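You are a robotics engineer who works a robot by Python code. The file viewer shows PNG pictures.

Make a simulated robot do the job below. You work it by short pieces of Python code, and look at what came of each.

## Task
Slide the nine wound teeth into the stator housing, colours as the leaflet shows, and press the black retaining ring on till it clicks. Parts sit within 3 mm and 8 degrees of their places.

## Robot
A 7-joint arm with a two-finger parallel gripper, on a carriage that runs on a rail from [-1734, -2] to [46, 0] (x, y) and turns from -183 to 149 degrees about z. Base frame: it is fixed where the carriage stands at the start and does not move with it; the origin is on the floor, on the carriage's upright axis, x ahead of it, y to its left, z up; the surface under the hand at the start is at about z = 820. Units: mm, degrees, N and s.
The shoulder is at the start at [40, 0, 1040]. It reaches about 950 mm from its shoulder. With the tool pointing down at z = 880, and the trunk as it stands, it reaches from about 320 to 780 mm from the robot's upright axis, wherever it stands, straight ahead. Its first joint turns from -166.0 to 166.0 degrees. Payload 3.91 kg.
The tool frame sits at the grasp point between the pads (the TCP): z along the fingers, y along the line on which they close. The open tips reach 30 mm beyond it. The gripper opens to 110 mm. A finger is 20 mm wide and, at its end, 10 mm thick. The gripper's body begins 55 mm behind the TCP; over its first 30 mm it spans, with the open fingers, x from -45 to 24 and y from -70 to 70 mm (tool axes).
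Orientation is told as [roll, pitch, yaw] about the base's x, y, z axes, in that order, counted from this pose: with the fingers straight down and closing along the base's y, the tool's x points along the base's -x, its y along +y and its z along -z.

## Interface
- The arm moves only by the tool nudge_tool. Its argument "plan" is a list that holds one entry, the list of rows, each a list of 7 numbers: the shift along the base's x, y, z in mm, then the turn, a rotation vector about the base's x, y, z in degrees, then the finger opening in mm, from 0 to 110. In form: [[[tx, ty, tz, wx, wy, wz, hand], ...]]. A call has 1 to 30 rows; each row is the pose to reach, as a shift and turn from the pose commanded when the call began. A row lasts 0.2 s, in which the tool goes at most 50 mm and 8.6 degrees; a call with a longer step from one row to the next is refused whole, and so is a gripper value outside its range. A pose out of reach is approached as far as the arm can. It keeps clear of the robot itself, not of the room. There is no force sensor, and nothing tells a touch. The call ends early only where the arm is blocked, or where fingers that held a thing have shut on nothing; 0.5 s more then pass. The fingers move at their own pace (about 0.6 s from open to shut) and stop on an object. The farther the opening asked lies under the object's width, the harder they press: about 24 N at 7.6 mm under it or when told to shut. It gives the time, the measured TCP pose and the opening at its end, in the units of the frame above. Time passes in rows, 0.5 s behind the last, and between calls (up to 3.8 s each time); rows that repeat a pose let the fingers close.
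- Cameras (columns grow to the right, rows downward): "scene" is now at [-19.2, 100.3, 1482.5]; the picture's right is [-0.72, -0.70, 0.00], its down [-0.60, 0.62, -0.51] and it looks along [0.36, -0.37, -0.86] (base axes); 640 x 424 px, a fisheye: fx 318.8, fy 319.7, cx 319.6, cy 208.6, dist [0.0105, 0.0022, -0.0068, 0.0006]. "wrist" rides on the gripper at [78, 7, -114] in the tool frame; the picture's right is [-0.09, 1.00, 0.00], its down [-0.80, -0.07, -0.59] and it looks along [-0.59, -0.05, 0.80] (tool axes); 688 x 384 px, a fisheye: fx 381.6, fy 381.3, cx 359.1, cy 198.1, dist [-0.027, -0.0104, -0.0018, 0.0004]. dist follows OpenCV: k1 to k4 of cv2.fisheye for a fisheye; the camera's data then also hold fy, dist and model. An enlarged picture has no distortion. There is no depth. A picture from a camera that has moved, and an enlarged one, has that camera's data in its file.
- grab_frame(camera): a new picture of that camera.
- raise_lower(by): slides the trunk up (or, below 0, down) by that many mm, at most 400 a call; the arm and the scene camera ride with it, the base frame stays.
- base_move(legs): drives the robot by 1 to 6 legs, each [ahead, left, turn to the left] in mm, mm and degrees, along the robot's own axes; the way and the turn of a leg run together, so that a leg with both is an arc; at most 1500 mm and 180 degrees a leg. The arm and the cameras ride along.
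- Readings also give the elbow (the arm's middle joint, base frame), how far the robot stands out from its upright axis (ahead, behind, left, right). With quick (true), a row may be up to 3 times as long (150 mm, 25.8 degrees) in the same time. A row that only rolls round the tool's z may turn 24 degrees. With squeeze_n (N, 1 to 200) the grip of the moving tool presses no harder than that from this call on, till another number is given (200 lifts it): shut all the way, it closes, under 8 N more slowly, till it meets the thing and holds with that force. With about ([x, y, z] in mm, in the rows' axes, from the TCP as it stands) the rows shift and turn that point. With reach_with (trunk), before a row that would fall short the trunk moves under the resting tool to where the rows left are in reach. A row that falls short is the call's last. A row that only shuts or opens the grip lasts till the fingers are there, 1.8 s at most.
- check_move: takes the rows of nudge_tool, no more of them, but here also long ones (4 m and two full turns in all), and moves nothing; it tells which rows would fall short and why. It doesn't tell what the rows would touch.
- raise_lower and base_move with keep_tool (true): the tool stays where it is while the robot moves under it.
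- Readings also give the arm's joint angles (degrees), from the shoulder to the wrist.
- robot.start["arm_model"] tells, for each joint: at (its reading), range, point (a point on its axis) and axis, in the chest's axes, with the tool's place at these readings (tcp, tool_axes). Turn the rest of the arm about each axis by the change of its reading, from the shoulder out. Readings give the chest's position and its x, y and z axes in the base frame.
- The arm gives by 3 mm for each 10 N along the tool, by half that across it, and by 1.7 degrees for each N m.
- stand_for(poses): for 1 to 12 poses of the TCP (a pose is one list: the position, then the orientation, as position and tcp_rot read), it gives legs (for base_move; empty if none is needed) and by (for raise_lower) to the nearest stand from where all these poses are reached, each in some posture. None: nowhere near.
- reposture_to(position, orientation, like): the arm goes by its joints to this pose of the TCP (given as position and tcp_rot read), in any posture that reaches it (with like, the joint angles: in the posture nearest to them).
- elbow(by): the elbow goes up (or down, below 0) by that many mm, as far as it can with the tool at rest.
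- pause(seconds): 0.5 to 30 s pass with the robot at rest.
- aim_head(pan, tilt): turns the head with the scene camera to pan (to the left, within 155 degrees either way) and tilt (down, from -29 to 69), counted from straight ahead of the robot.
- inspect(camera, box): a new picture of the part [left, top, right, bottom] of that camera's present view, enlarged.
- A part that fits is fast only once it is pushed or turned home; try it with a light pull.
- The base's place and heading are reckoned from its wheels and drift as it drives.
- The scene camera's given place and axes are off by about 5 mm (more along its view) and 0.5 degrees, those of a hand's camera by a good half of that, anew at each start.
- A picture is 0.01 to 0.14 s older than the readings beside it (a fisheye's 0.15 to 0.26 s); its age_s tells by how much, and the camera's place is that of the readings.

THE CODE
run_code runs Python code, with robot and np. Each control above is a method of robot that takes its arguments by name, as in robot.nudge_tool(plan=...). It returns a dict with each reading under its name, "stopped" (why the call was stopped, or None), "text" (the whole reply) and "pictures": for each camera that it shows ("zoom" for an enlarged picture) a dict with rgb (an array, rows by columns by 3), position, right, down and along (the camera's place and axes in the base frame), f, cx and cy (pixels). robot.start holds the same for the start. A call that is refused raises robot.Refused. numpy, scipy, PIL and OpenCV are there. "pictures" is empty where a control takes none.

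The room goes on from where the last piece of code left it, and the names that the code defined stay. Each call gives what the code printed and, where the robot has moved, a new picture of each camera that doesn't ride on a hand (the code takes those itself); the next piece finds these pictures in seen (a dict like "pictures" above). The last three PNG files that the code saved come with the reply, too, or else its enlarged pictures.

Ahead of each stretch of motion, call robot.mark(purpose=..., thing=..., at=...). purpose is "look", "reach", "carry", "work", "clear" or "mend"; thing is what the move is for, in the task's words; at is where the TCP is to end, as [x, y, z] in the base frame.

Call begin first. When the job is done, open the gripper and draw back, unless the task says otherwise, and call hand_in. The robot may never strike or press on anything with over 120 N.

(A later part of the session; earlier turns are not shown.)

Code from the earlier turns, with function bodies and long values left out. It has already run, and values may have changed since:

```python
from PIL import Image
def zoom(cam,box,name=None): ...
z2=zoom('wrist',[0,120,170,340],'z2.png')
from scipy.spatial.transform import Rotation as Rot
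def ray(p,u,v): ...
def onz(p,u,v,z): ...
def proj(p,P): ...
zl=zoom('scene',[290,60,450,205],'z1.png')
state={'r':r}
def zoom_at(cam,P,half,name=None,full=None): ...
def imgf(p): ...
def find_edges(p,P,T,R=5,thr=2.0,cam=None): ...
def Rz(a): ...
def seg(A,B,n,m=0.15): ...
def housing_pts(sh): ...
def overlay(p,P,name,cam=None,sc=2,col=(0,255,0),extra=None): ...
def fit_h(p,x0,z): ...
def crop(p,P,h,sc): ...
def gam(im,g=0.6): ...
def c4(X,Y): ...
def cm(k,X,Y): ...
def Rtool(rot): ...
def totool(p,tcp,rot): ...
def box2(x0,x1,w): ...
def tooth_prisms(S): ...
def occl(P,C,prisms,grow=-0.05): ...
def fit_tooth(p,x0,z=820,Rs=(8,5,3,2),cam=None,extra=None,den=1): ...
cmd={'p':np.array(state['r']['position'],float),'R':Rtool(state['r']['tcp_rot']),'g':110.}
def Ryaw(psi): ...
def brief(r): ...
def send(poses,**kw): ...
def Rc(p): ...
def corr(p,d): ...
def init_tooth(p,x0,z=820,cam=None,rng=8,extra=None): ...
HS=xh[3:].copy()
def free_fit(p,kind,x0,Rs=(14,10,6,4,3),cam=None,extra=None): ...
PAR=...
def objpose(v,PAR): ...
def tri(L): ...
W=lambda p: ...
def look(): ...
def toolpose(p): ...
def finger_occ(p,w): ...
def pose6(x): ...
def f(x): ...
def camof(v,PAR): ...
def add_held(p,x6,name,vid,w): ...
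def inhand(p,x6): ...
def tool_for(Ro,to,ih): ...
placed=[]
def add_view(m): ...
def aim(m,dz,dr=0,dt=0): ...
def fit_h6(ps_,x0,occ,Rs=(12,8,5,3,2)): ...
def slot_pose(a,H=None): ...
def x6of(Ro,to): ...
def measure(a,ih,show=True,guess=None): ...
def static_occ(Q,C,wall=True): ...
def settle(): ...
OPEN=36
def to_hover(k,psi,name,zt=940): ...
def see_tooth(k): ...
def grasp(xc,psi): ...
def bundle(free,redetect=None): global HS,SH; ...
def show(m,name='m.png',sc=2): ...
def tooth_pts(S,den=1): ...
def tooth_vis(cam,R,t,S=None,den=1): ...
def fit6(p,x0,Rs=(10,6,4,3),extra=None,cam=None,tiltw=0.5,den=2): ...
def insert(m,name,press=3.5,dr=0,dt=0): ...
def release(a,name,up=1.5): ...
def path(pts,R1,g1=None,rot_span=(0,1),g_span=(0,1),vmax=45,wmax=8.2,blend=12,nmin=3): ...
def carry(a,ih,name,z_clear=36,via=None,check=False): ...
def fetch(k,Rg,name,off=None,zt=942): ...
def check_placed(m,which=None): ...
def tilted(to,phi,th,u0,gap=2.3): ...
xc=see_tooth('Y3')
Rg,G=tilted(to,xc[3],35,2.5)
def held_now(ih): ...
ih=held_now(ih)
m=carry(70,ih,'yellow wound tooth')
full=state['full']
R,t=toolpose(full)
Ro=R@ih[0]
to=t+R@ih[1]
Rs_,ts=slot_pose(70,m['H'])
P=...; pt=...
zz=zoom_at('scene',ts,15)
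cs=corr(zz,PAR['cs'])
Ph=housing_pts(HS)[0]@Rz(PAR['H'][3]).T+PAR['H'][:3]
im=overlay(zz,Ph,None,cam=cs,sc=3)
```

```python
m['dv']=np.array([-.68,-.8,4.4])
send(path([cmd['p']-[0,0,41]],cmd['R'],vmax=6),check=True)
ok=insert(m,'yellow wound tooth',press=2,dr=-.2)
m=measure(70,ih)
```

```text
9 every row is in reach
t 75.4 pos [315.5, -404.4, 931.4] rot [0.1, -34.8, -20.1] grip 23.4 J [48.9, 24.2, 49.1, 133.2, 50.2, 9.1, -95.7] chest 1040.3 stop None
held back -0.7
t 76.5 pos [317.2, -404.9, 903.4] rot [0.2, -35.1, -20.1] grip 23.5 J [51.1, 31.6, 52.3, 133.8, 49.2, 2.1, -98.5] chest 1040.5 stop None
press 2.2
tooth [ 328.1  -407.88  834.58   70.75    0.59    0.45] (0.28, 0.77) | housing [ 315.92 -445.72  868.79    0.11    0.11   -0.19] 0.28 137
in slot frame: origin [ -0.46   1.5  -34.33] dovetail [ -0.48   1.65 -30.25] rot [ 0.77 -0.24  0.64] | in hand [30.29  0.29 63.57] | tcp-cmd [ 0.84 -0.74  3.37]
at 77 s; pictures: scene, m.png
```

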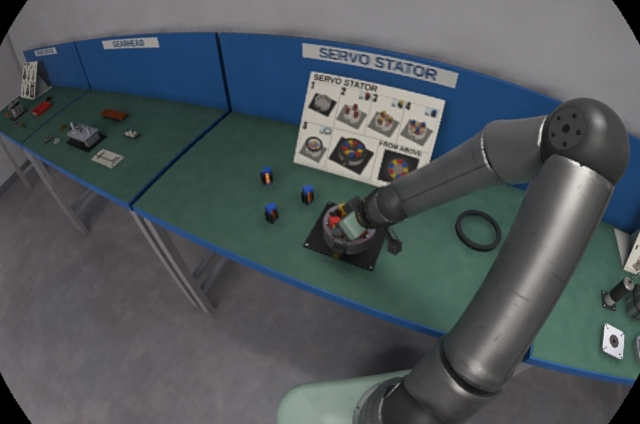

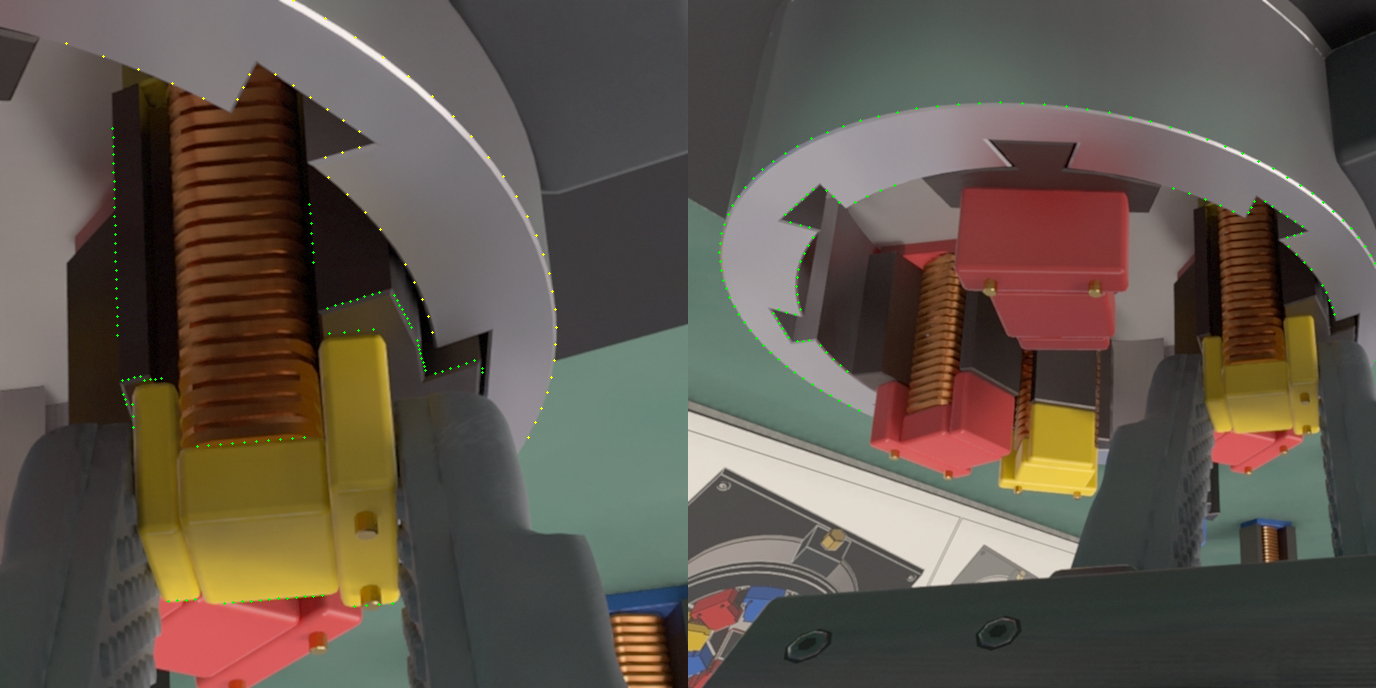

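```python
release(70,'yellow wound tooth',up=1.5)
def seated(a,ih):
    placed.remove(a)
    try: return measure(a,ih)
    finally: placed.append(a)
m=seated(70,ih)
x=PAR['Y1'];print(x)
send(path([[*cmd['p'][:2],945],[x[0],x[1],937],[x[0],x[1],890]],Ryaw(x[2]-270),OPEN,rot_span=(.1,.85),blend=8),check=True)
cs=corr(zl,PAR['cs']);print([onz(cs,*q,820) for q in((20,464),(473,590))])
print(tri([(cs,(598,207)),(W(z2),(125,257))]))
```

```text
t 77.3 pos [317.2, -404.7, 902.1] rot [0.5, -34.8, -20.3] grip 35.7 J [50.3, 31.4, 51.3, 133.6, 49.2, 2.8, -98.3] chest 1040.3 stop None
tooth [ 328.81 -408.51  833.4    70.13    0.33    0.31] (0.31, 0.79) | housing [ 316.   -445.83  870.75    0.06    0.14    0.05] 0.26 145
in slot frame: origin [ -0.71   0.62 -37.43] dovetail [ -0.71   0.62 -33.4 ] rot [ 0.31 -0.1   0.06] | in hand [28.55 -0.02 63.39] | tcp-cmd [ 0.69 -1.22 -0.36]
[ 258.81 -579.77  287.72]
12 every row is in reach
[array([ 584.06, -651.31,  820.  ]), array([ 164.95, -655.81,  820.  ])]
[ 165.23 -797.78 1088.73]
at 77 s; pictures: scene, m.png
```

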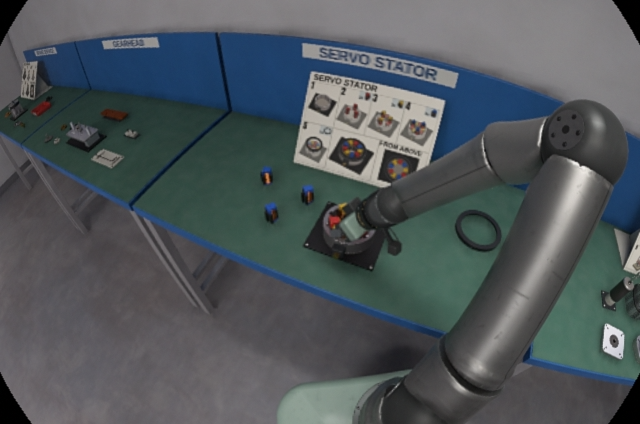

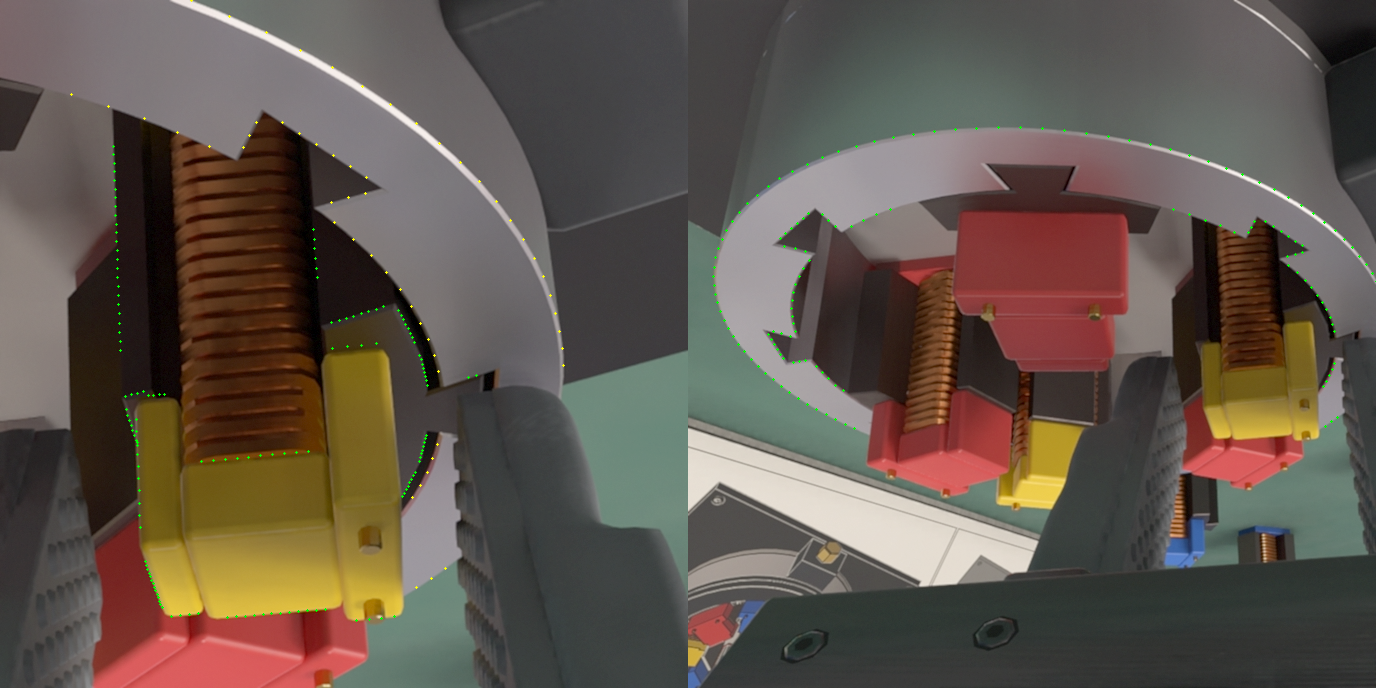

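```python
ih=fetch('Y1',Ryaw(PAR['Y1'][2]-270),'yellow wound tooth',zt=948)
ih=held_now(ih)
m=carry(190,ih,'yellow wound tooth')
```

```text
t 80.0 pos [259.8, -579.9, 890.3] rot [-0.2, -0.1, 17.7] grip 35.7 J [15.8, 41.9, 9.7, 89.0, -8.3, 49.8, -82.0] chest 1040.4 stop None
err [ 0.99 -0.13  0.2 ]
t 80.6 pos [259.7, -580.0, 890.2] rot [-0.2, -0.1, 17.7] grip 23.4 J [15.8, 41.9, 9.7, 89.0, -8.3, 49.8, -82.0] chest 1040.3 stop None
held [ 259.33 -580.11  819.34  -72.24   -0.     -0.  ] (0.11, 0.96) [ 0.15  0.06 69.93]
t 84.6 pos [276.7, -454.4, 940.6] rot [-0.1, 0.0, -80.2] grip 23.4 J [-5.9, 24.1, -9.4, 111.0, 5.3, 45.3, 12.6] chest 1040.3 stop None
t 85.1 pos [276.7, -454.3, 940.5] rot [0.0, 0.0, -80.1] grip 23.4 J [-5.9, 24.1, -9.4, 111.0, 5.3, 45.3, 12.6] chest 1040.3 stop None
tooth [ 277.6  -454.57  869.7  -170.12    0.13   -0.03] (0.16, 0.97) | housing [ 316.64 -446.48  870.45   -0.     -0.01    0.07] 0.18 144
in slot frame: origin [-0.23  1.18 -0.8 ] dovetail [-0.22  1.15  3.16] rot [-0.12  0.12 -0.12] | in hand [ 0.07  0.05 70.03] | tcp-cmd [ 0.78 -1.96 -0.91]
at 85 s; pictures: scene, t.png, m.png
```

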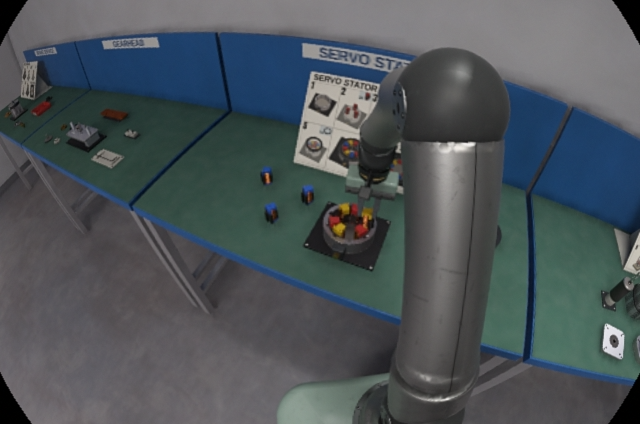

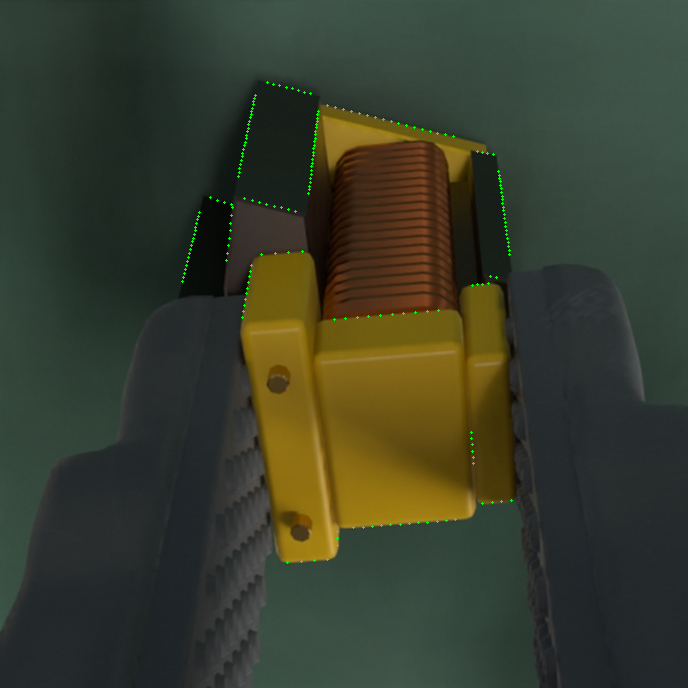

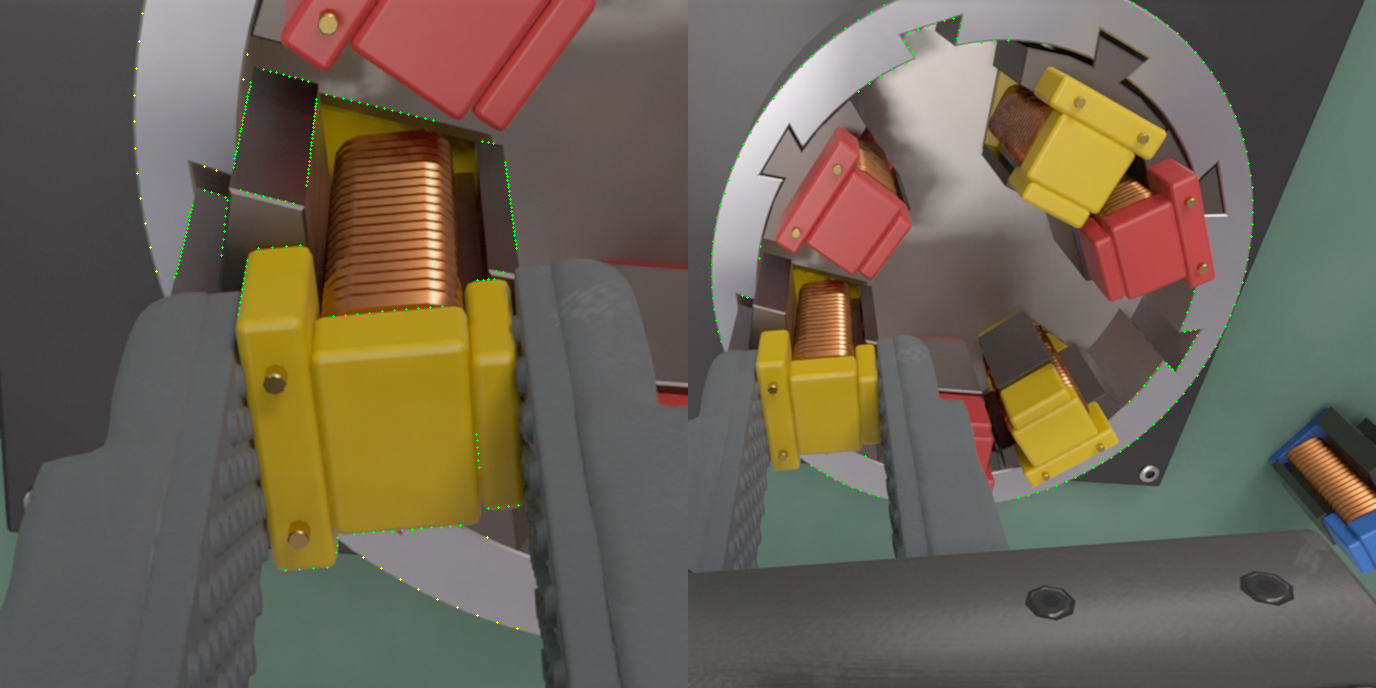

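```python
check_placed(m,[150,70,30,310])
ok=insert(m,'yellow wound tooth',press=2.5,dr=-.15)
if ok and abs(state['r']['position'][2]-903.5)<2.2:
    release(190,'yellow wound tooth',up=2);m=seated(190,m['ih'])
```

```text
150 core top [ 0.07  0.31 -1.94] rot [0.13 0.16 0.12] (0.58, 0.68) 228
70 core top [-0.87  0.29  0.64] rot [-0.23 -0.18 -0.07] (0.17, 0.93) 191
30 core top [-0.35 -0.4   0.15] rot [ 0.15 -0.18  0.58] (0.16, 0.97) 146
310 core top [ 0.27 -0.31 -0.61] rot [0.61 0.01 0.53] (0.48, 0.72) 318
t 86.2 pos [276.7, -451.5, 932.9] rot [-0.1, -0.2, -80.0] grip 23.4 J [-5.9, 24.5, -9.3, 111.8, 5.3, 43.9, 12.6] chest 1040.3 stop None
held back 0.56
t 87.3 pos [277.5, -451.9, 903.6] rot [-0.1, -0.2, -80.0] grip 23.4 J [-5.4, 27.6, -8.7, 112.8, 6.1, 39.9, 11.9] chest 1040.5 stop None
press 2.66
t 87.9 pos [276.7, -452.1, 903.4] rot [-0.1, -0.2, -80.0] grip 35.7 J [-5.4, 27.6, -8.7, 112.9, 6.1, 39.7, 11.9] chest 1040.3 stop None
tooth [ 276.88 -453.11  833.78 -169.9    -0.02   -0.3 ] (0.21, 0.93) | housing [ 315.7  -446.12  871.54   -0.     -0.03    0.11] 0.29 151
in slot frame: origin [ -0.71   0.13 -37.84] dovetail [ -0.68   0.16 -33.96] rot [0.06 0.41 0.1 ] | in hand [-0.14  0.26 69.28] | tcp-cmd [ 0.04 -1.15 -0.02]
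at 88 s; pictures: scene, m.png
```

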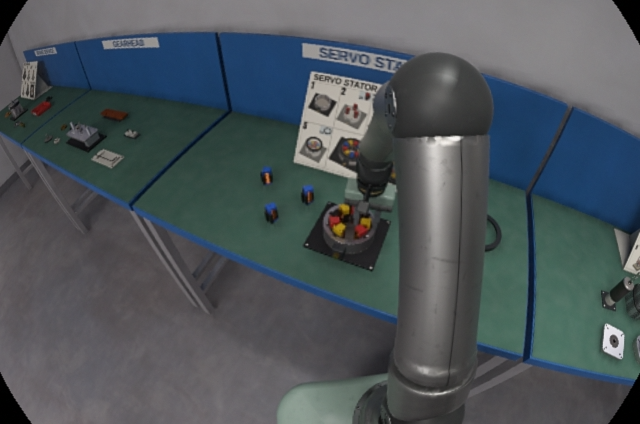

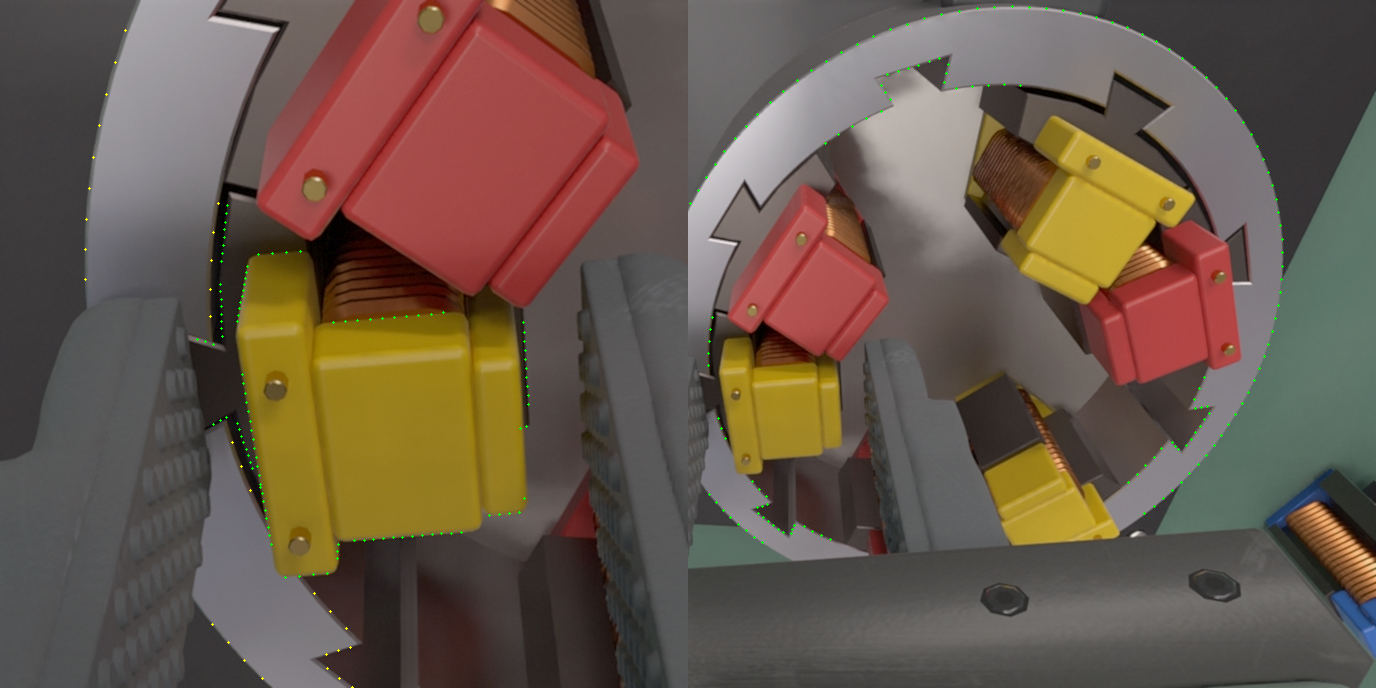

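```python
x=PAR['B3'];to=np.array([x[0],x[1],819.5]);Rg,G=tilted(to,x[2],7,.5,gap=2.8);print(x,G)
rows=[[*map(float,q-cmd['p']),*map(float,Rot.from_matrix(Rg@cmd['R'].T).as_rotvec(degrees=True)),OPEN] for q in (G+[0,0,76],G)]
txt=robot.check_move(plan=[rows])['text'];print(txt)
assert txt.startswith('every')
ih=fetch('B3',Rg,'blue wound tooth',off=G-to)
ih0=ih;ih=held_now(ih);print('planned',ih0[1])
assert abs(ih[1][0]-ih0[1][0])<1.4
m=carry(350,ih,'blue wound tooth')
```

```text
[ 615.76 -538.96   16.82] [ 614.84 -535.94  890.94]
every row is in reach
t 91.2 pos [615.2, -537.2, 891.3] rot [0.0, -6.9, -73.3] grip 35.7 J [-21.8, 68.3, -6.4, 36.1, 2.4, 70.0, 31.1] chest 1040.4 stop None
err [ 0.36 -1.26  0.36]
t 91.8 pos [614.9, -537.5, 891.5] rot [0.0, -6.9, -73.3] grip 23.5 J [-21.8, 68.3, -6.4, 36.1, 2.4, 70.0, 31.1] chest 1040.4 stop None
held [ 616.61 -538.31  820.47   16.76    0.06   -0.18] (0.12, 0.96) [ 7.21  0.09 71.38]
planned [ 5.57  0.   71.29]
Traceback (most recent call last):
  File "code53", line 8, in <module>
    assert abs(ih[1][0]-ih0[1][0])<1.4
           ^^^^^^^^^^^^^^^^^^^^^^^^^^^
AssertionError
at 92 s; pictures: scene, t.png
```

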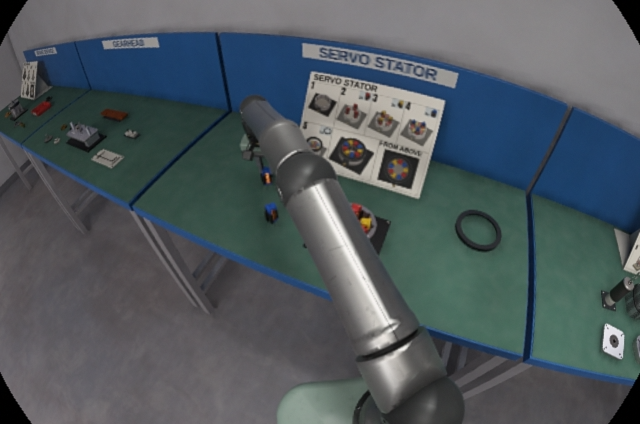

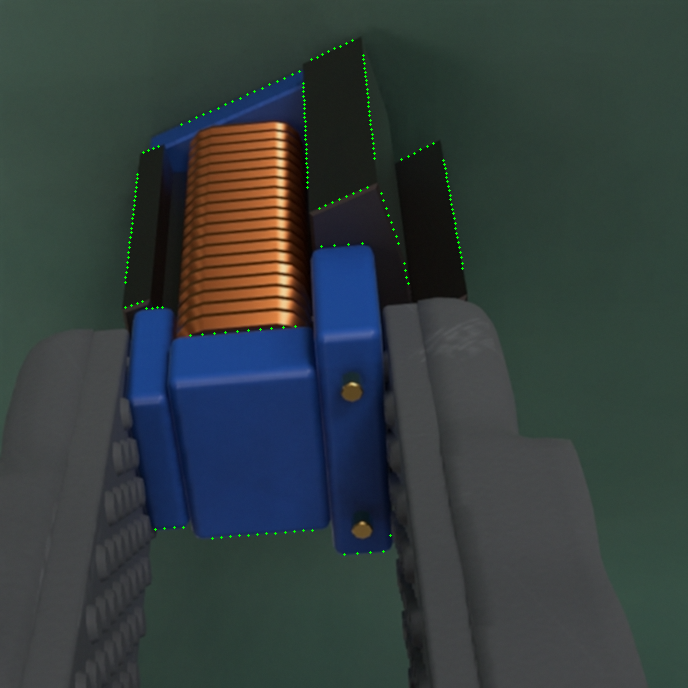

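```python
m=carry(350,ih,'blue wound tooth')
check_placed(m,[30,310,270,190,150,70])
```

```text
t 95.1 pos [356.7, -451.8, 942.8] rot [-0.3, -7.0, -99.9] grip 23.7 J [-20.3, 27.2, -15.1, 106.5, 2.4, 42.6, 44.1] chest 1040.3 stop None
t 95.6 pos [356.7, -451.8, 942.8] rot [-0.3, -7.0, -99.9] grip 23.7 J [-20.3, 27.2, -15.1, 106.5, 2.4, 42.6, 44.1] chest 1040.3 stop None
tooth [ 355.38 -454.61  870.74   -9.89   -0.03   -0.09] (0.18, 0.95) | housing [ 315.7  -446.76  870.88   -0.04    0.     -0.13] 0.28 143
in slot frame: origin [ 0.36 -0.81 -0.23] dovetail [ 0.36 -0.76  3.76] rot [-0.04  0.04  0.16] | in hand [ 7.15  0.2  71.53] | tcp-cmd [ 0.45 -1.8   0.18]
30 core top [-0.3  -0.39 -0.2 ] rot [-0.44  0.69  0.63] (0.28, 0.86) 192
310 core top [ 0.04 -0.34 -0.53] rot [ 0.04 -0.08  0.22] (0.07, 1.0) 22
270 core top [ 0.25 -0.44 -2.04] rot [-0.12 -0.15 -0.23] (0.05, 0.96) 67
190 core top [-0.57 -0.05  0.02] rot [-0.09 -0.11 -0.19] (0.26, 0.93) 205
150 core top [ 0.28  0.24 -0.13] rot [-0.09 -0.1   0.02] (0.27, 0.95) 276
70 core top [-0.83 -0.14  0.22] rot [ 0.5   0.82 -0.19] (0.47, 0.76) 174
at 96 s; pictures: scene, m.png
```

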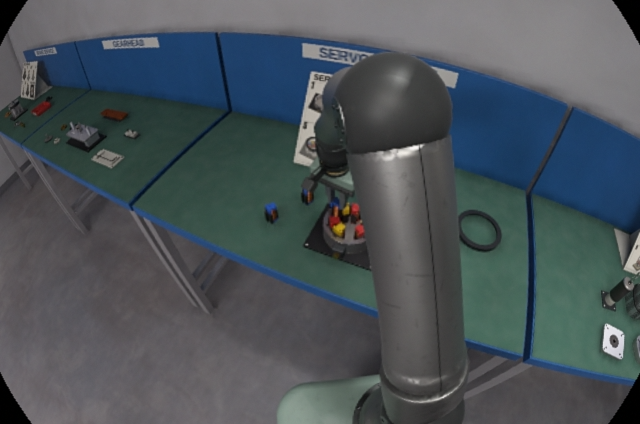

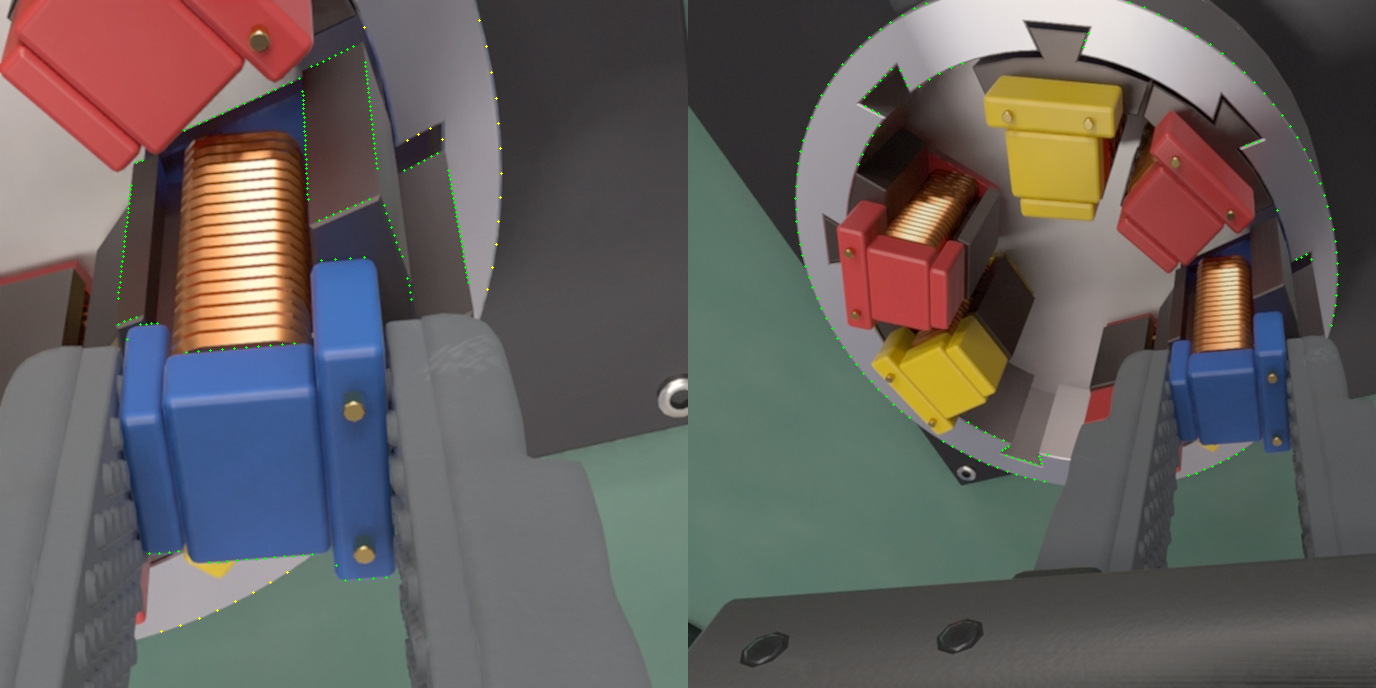

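```python
def insert(m,name,press=2.5,dr=0,dt=0,mid=None):
    Rs_,ts=slot_pose(m['a']);dv=m['dv'];Rk=cmd['R']
    p0=cmd['p']+Rs_@[dr-dv[0],dt-dv[1],-dv[2]]
    e0=.5*(state['r']['position'][2]-cmd['p'][2])+.1;state['p0']=p0
    robot.mark(purpose='work',thing=name,at=list(map(float,p0-[0,0,34])))
    h=max(dv[2]*.8,.6)
    r=send([(p0+[0,0,z],Rk,0) for z in(h,h*.4,-1.5,-5)])
    e=r['position'][2]-cmd['p'][2]-e0;print('held back',round(e,2))
    if e>2.4: settle();return False
    if mid:
        r=send(path([p0-[0,0,mid]],Rk,vmax=11));e=r['position'][2]-cmd['p'][2]-e0;print('held back',round(e,2))
        if e>2.2: settle();return False
    r=send(path([p0-[0,0,33.9+press]],Rk,vmax=10,nmin=2));e=r['position'][2]-cmd['p'][2]-e0;print('press',round(e,2))
    return e<press+2.2
ok=insert(m,'blue wound tooth',dr=-.1,dt=-.15,mid=27.5)
if ok:
    release(350,'blue wound tooth',up=2);m=seated(350,m['ih'])
else: m=measure(350,m['ih'])
```

```text
t 96.7 pos [355.4, -450.9, 934.7] rot [-0.3, -7.0, -99.9] grip 23.7 J [-20.2, 27.8, -15.0, 107.0, 2.6, 41.3, 44.1] chest 1040.3 stop None
held back 0.74
t 97.9 pos [355.8, -450.9, 912.6] rot [-0.3, -7.0, -99.9] grip 23.7 J [-19.9, 30.0, -14.5, 107.8, 3.1, 38.4, 43.9] chest 1040.3 stop None
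held back 1.14
t 98.7 pos [356.1, -450.9, 905.8] rot [-0.2, -7.0, -99.9] grip 23.7 J [-19.7, 30.7, -14.4, 108.0, 3.3, 37.5, 43.8] chest 1040.5 stop None
press 3.24
t 99.3 pos [356.2, -450.6, 904.5] rot [-0.5, -6.7, -99.9] grip 35.4 J [-19.6, 30.9, -14.3, 107.7, 3.4, 37.9, 43.7] chest 1040.3 stop None
tooth [ 358.46 -451.32  836.03   -9.42    1.41   -1.56] (0.37, 0.91) | housing [ 317.   -446.24  872.34    0.11   -0.07   -0.13] 0.27 169
in slot frame: origin [  1.54   2.14 -36.42] dovetail [  1.46   2.16 -32.05] rot [ 1.69 -1.16  0.47] | in hand [ 9.02  1.76 68.89] | tcp-cmd [ 2.17 -1.36  1.23]
at 99 s; pictures: scene, m.png
```

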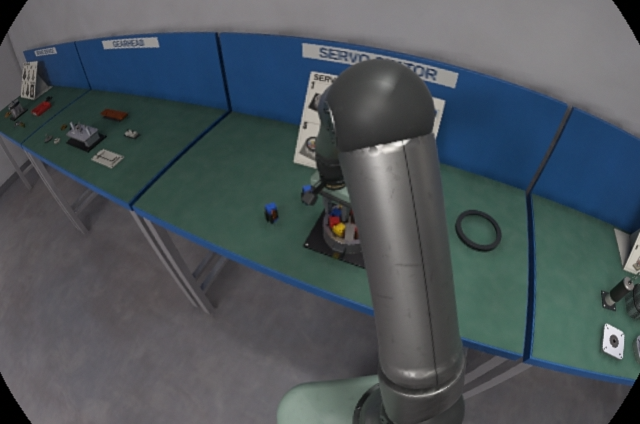

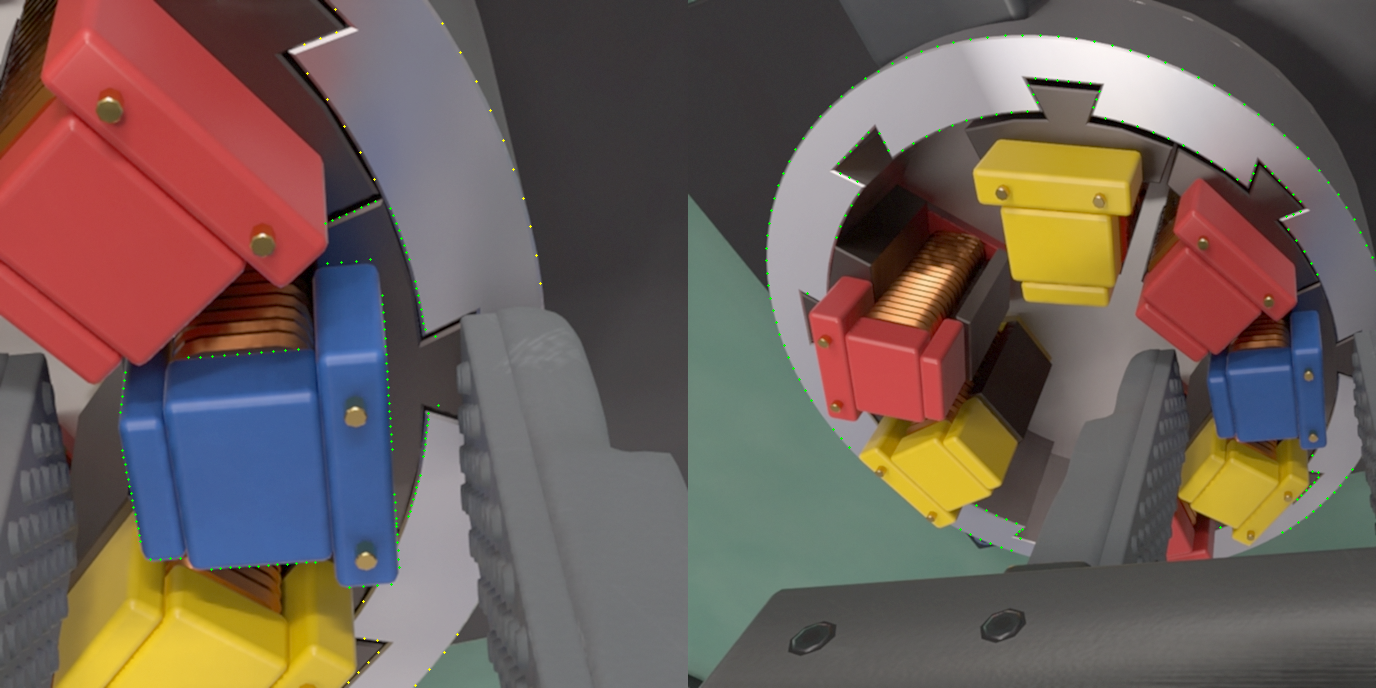

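```python
ih=fetch('B2',Ryaw(PAR['B2'][2]-90),'blue wound tooth',off=np.array([-.2,.9,70.7]))
ih0=ih;ih=held_now(ih)
assert abs(ih[1][0])<1.7
PAR['H'][1]+=0.5
m=carry(110,ih,'blue wound tooth')
PAR['H'][1]-=0.5
check_placed(m,[150,70,350,310,270,190])
```

```text
t 102.5 pos [528.1, -412.9, 889.7] rot [-0.2, -0.2, -33.0] grip 35.4 J [-19.5, 44.2, 3.8, 84.1, -3.6, 51.7, -3.6] chest 1040.5 stop None
err [ 0.62 -0.43 -0.5 ]
t 103.1 pos [528.0, -412.9, 889.9] rot [-0.2, -0.2, -33.0] grip 23.7 J [-19.5, 44.2, 3.8, 84.1, -3.6, 51.7, -3.6] chest 1040.5 stop None
held [ 528.72 -412.57  820.5    56.99   -0.28    0.32] (0.17, 1.0) [ 0.49 -0.12 69.72]
t 106.0 pos [305.4, -409.7, 940.8] rot [0.0, -0.2, 20.3] grip 23.4 J [8.3, 21.4, 14.2, 116.1, -7.4, 43.3, -71.0] chest 1040.5 stop None
t 106.5 pos [305.3, -409.8, 941.3] rot [-0.1, 0.0, 20.2] grip 23.4 J [8.3, 21.3, 14.2, 116.1, -7.4, 43.3, -71.0] chest 1040.4 stop None
tooth [ 301.9  -408.71  870.84  110.17   -0.19    0.02] (0.17, 0.89) | housing [ 314.49 -445.1   871.23    0.03    0.16   -0.03] 0.37 169
in slot frame: origin [-1.57 -0.63 -0.49] dovetail [-1.55 -0.6   3.42] rot [0.17 0.31 0.15] | in hand [ 0.55 -0.22 69.43] | tcp-cmd [-0.14 -0.11 -0.15]
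150 core top [0.94 0.25 1.6 ] rot [-0.04  0.06  0.08] (0.43, 0.7) 209
70 core top [-0.6  -0.41 -0.76] rot [0.01 0.02 0.13] (0.05, 1.0) 14
350 core top [ 0.58 -0.08 -0.61] rot [0.17 0.12 0.03] (0.21, 0.81) 141
310 core top [-0.28 -0.34  0.26] rot [-0.11 -0.34  0.29] (0.38, 0.86) 207
270 core top [ 0.28 -0.23 -0.39] rot [-0.15 -0.22 -0.06] (0.22, 0.92) 265
190 core top [-0.58 -0.21 -0.19] rot [ 0.4   0.33 -0.23] (0.22, 0.82) 146
at 107 s; pictures: scene, t.png, m.png
```

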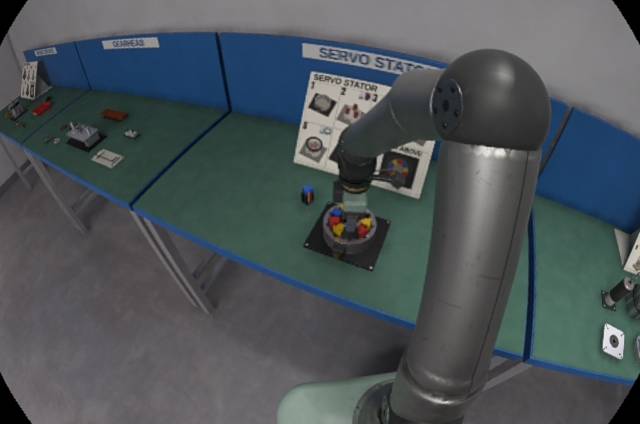

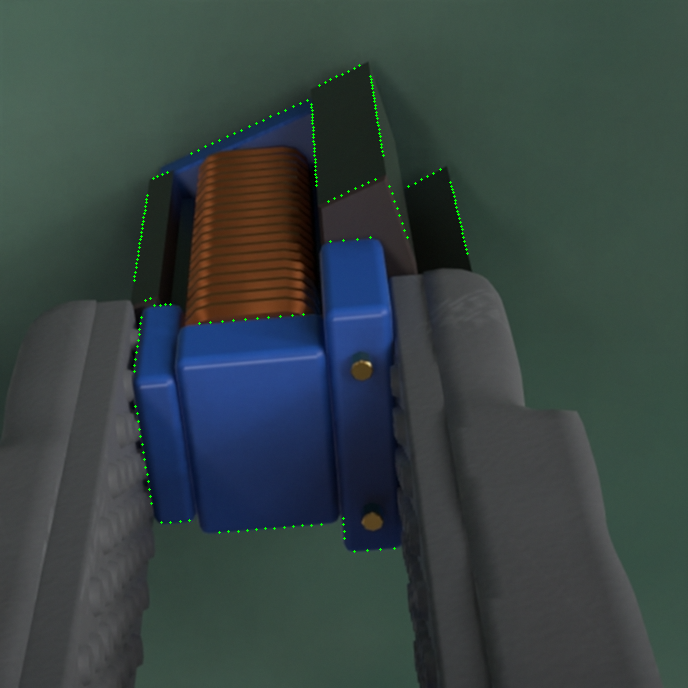

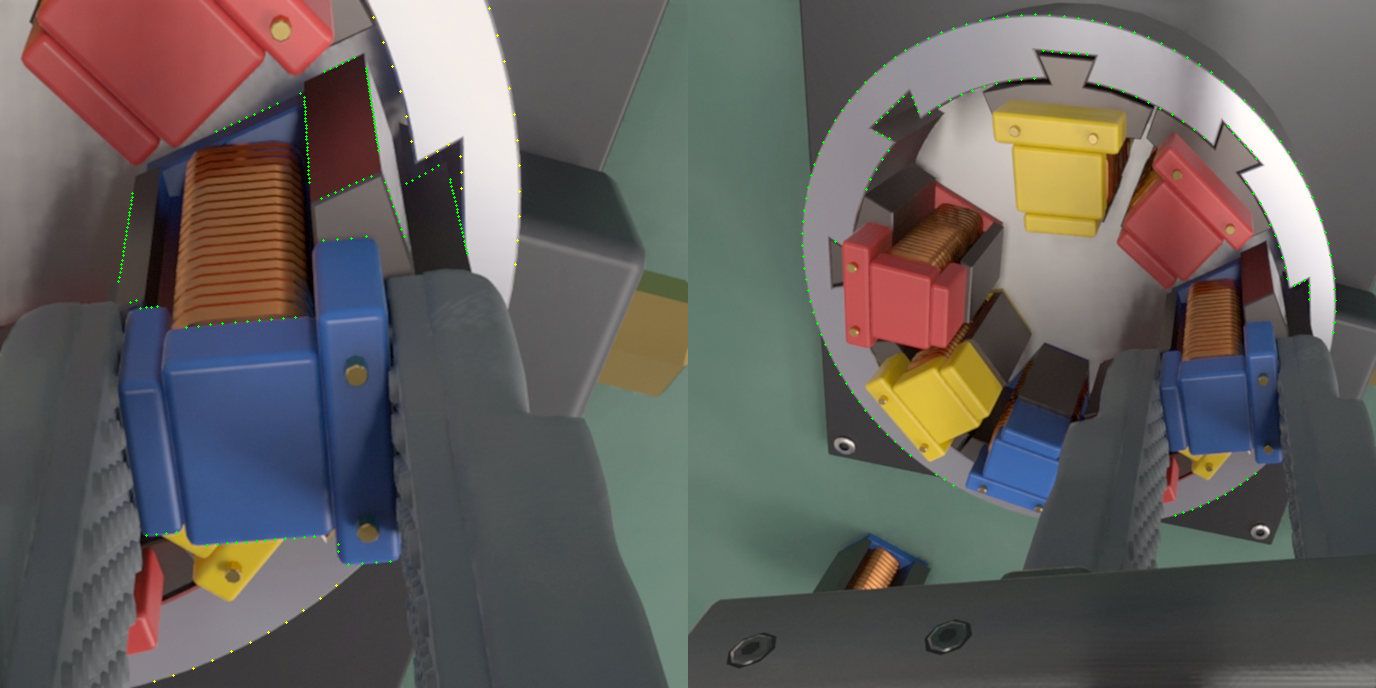

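```python
ok=insert(m,'blue wound tooth',dr=-.1,dt=.2)
if ok:
    release(110,'blue wound tooth',up=2);m=seated(110,m['ih'])
else: m=measure(110,m['ih'])
```

```text
t 107.6 pos [301.5, -407.6, 932.2] rot [0.0, 0.0, 20.2] grip 23.4 J [8.3, 21.9, 14.0, 116.8, -7.6, 42.1, -70.9] chest 1040.4 stop None
held back -0.34
t 108.9 pos [301.7, -407.2, 902.9] rot [-0.2, 0.0, 20.2] grip 23.4 J [7.5, 25.1, 13.3, 117.9, -9.0, 37.7, -69.7] chest 1040.6 stop None
press 1.76
t 109.7 pos [302.7, -406.2, 902.9] rot [0.3, -0.2, 20.1] grip 35.7 J [7.5, 25.2, 13.4, 117.7, -8.9, 38.3, -69.8] chest 1040.4 stop None
tooth [ 303.26 -407.22  834.59  110.44    1.05   -0.08] (0.31, 0.88) | housing [ 317.35 -446.48  872.41   -0.17    0.3     0.03] 0.55 166
in slot frame: origin [  1.44  -0.02 -38.04] dovetail [  1.39   0.2  -33.83] rot [-0.36 -0.66  0.61] | in hand [-0.16 -0.47 68.72] | tcp-cmd [ 1.82 -0.24  0.71]
at 110 s; pictures: scene, m.png
```

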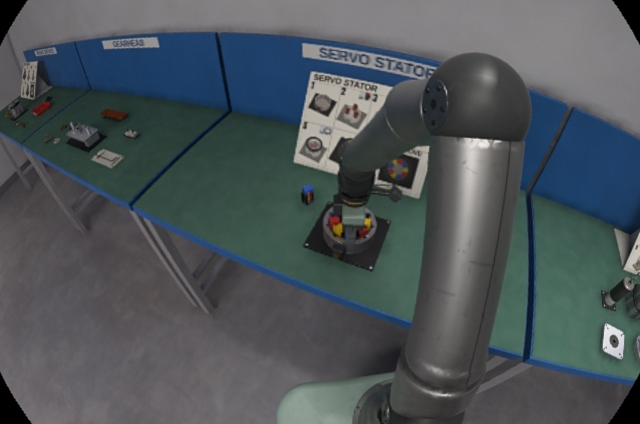

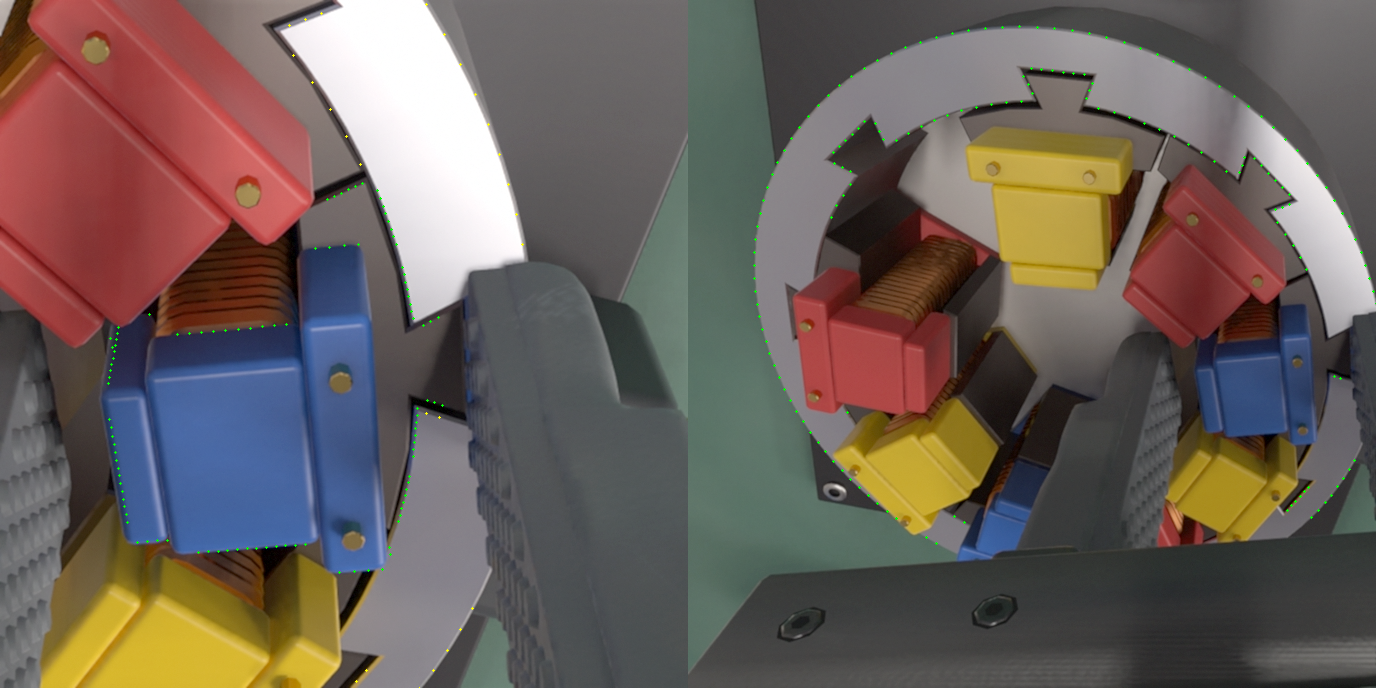

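```python
x=PAR['B1'];Rs_,ts=slot_pose(230)
seq=[(np.array([x[0],x[1],890]),-45),(np.array([x[0],x[1],960]),-50),(np.array([400,-500,970]),-110),(np.array([340,-488,970]),-170),(ts+[0,0,100],-220),(ts+[0,0,30],-220)]
txt=robot.check_move(plan=[[[*map(float,q-cmd['p']),*map(float,Rot.from_matrix(Ryaw(a)@cmd['R'].T).as_rotvec(degrees=True)),OPEN] for q,a in seq]])['text'];print(txt)
assert txt.startswith('every')
ih=fetch('B1',Ryaw(x[2]-90),'blue wound tooth',off=np.array([-.3,.9,71.0]))
ih=held_now(ih)
print(Rot.from_matrix(tool_for(Rs_,ts,ih)[0]@cmd['R'].T).as_rotvec(degrees=True))
carry(230,ih,'blue wound tooth',check=True)
```

```text
would fall short: row 4, 5 (row 4: joint 7 at its end (1 is at the shoulder); short by 4.0 mm and 24.0 degrees; another posture of the arm reaches the last pose; with reach_with the robot looks for a place from which the rows are in reach)
Traceback (most recent call last):
  File "code58", line 5, in <module>
    assert txt.startswith('every')
           ~~~~~~~~~~~~~~^^^^^^^^^
AssertionError
at 110 s; pictures: scene
```

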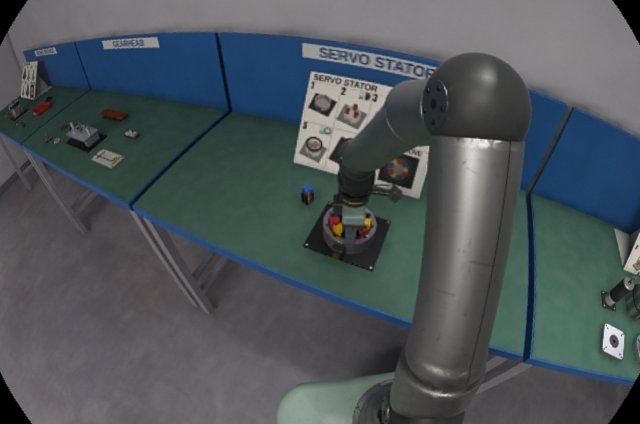

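```python
txt=robot.check_move(plan=[[[*map(float,q-cmd['p']),0,0,float(a-20.2),OPEN] for q,a in seq]])['text'];print(txt)
assert txt.startswith('every')
ih=fetch('B1',Ryaw(x[2]-90),'blue wound tooth',off=np.array([-.3,.9,71.0]))
ih=held_now(ih)
print(Rot.from_matrix(tool_for(Rs_,ts,ih)[0]@cmd['R'].T).as_rotvec(degrees=True))
carry(230,ih,'blue wound tooth',check=True)
```

```text
every row is in reach
t 113.0 pos [465.2, -515.4, 890.0] rot [0.0, 0.0, -45.4] grip 35.7 J [-11.3, 47.9, -0.5, 76.3, 0.4, 55.7, -4.9] chest 1040.5 stop None
err [-0.28 -0.55 -0.5 ]
t 113.5 pos [464.7, -515.6, 890.5] rot [-0.1, -0.1, -45.4] grip 23.6 J [-11.3, 47.9, -0.5, 76.4, 0.4, 55.7, -4.9] chest 1040.4 stop None
held [ 466.39 -515.22  818.81   44.62    0.21   -0.08] (0.12, 0.98) [-0.24 -0.01 71.57]
[   0.14    0.44 -174.66]
27 every row is in reach
at 114 s; pictures: scene, t.png
```

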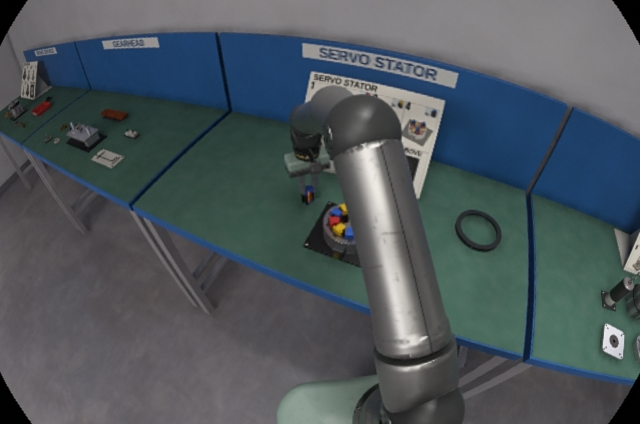

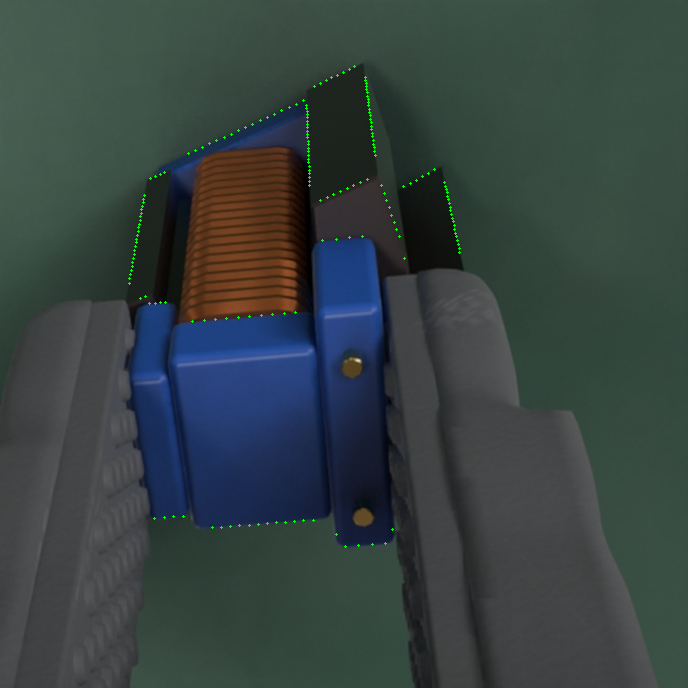

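```python
PAR['H'][1]+=0.5
m=carry(230,ih,'blue wound tooth')
PAR['H'][1]-=0.5
check_placed(m,[270,190,110,350,30,70])
```

```text
t 119.3 pos [289.7, -478.5, 942.6] rot [-0.4, -0.2, 140.2] grip 23.5 J [-30.1, 33.4, -42.0, 105.3, 28.1, 52.5, 133.7] chest 1040.2 stop None
t 119.8 pos [289.7, -478.5, 942.9] rot [-0.3, -0.2, 140.3] grip 23.5 J [-30.1, 33.4, -42.0, 105.3, 28.1, 52.5, 133.6] chest 1040.2 stop None
tooth [ 288.67 -477.39  870.58 -129.68    0.2     0.05] (0.11, 0.97) | housing [ 314.78 -446.06  871.12    0.04    0.13   -0.03] 0.16 128
in slot frame: origin [ 0.71  0.1  -0.45] dovetail [0.71 0.2  3.55] rot [-0.11  0.    0.28] | in hand [-0.28  0.11 71.49] | tcp-cmd [-1.51 -1.81 -0.2 ]
270 core top [ 0.46 -0.39  0.67] rot [-0.06 -0.02 -0.06] (0.5, 0.8) 209
190 core top [-0.34 -0.74 -0.93] rot [ 0.02  0.03 -0.  ] (0.07, 1.0) 23
110 core top [ 1.83 -0.02 -2.65] rot [0.56 1.08 0.08] (0.33, 0.8) 169
350 core top [ 0.58 -1.66  3.5 ] rot [ 0.76 -0.34 -0.08] (0.52, 0.8) 121
30 core top [ 0.2   0.11 -1.25] rot [-0.28  0.28  0.65] (0.32, 0.89) 149
70 core top [-1.29 -0.33  0.46] rot [-0.07 -0.11 -0.3 ] (0.33, 0.89) 204
at 120 s; pictures: scene, m.png
```

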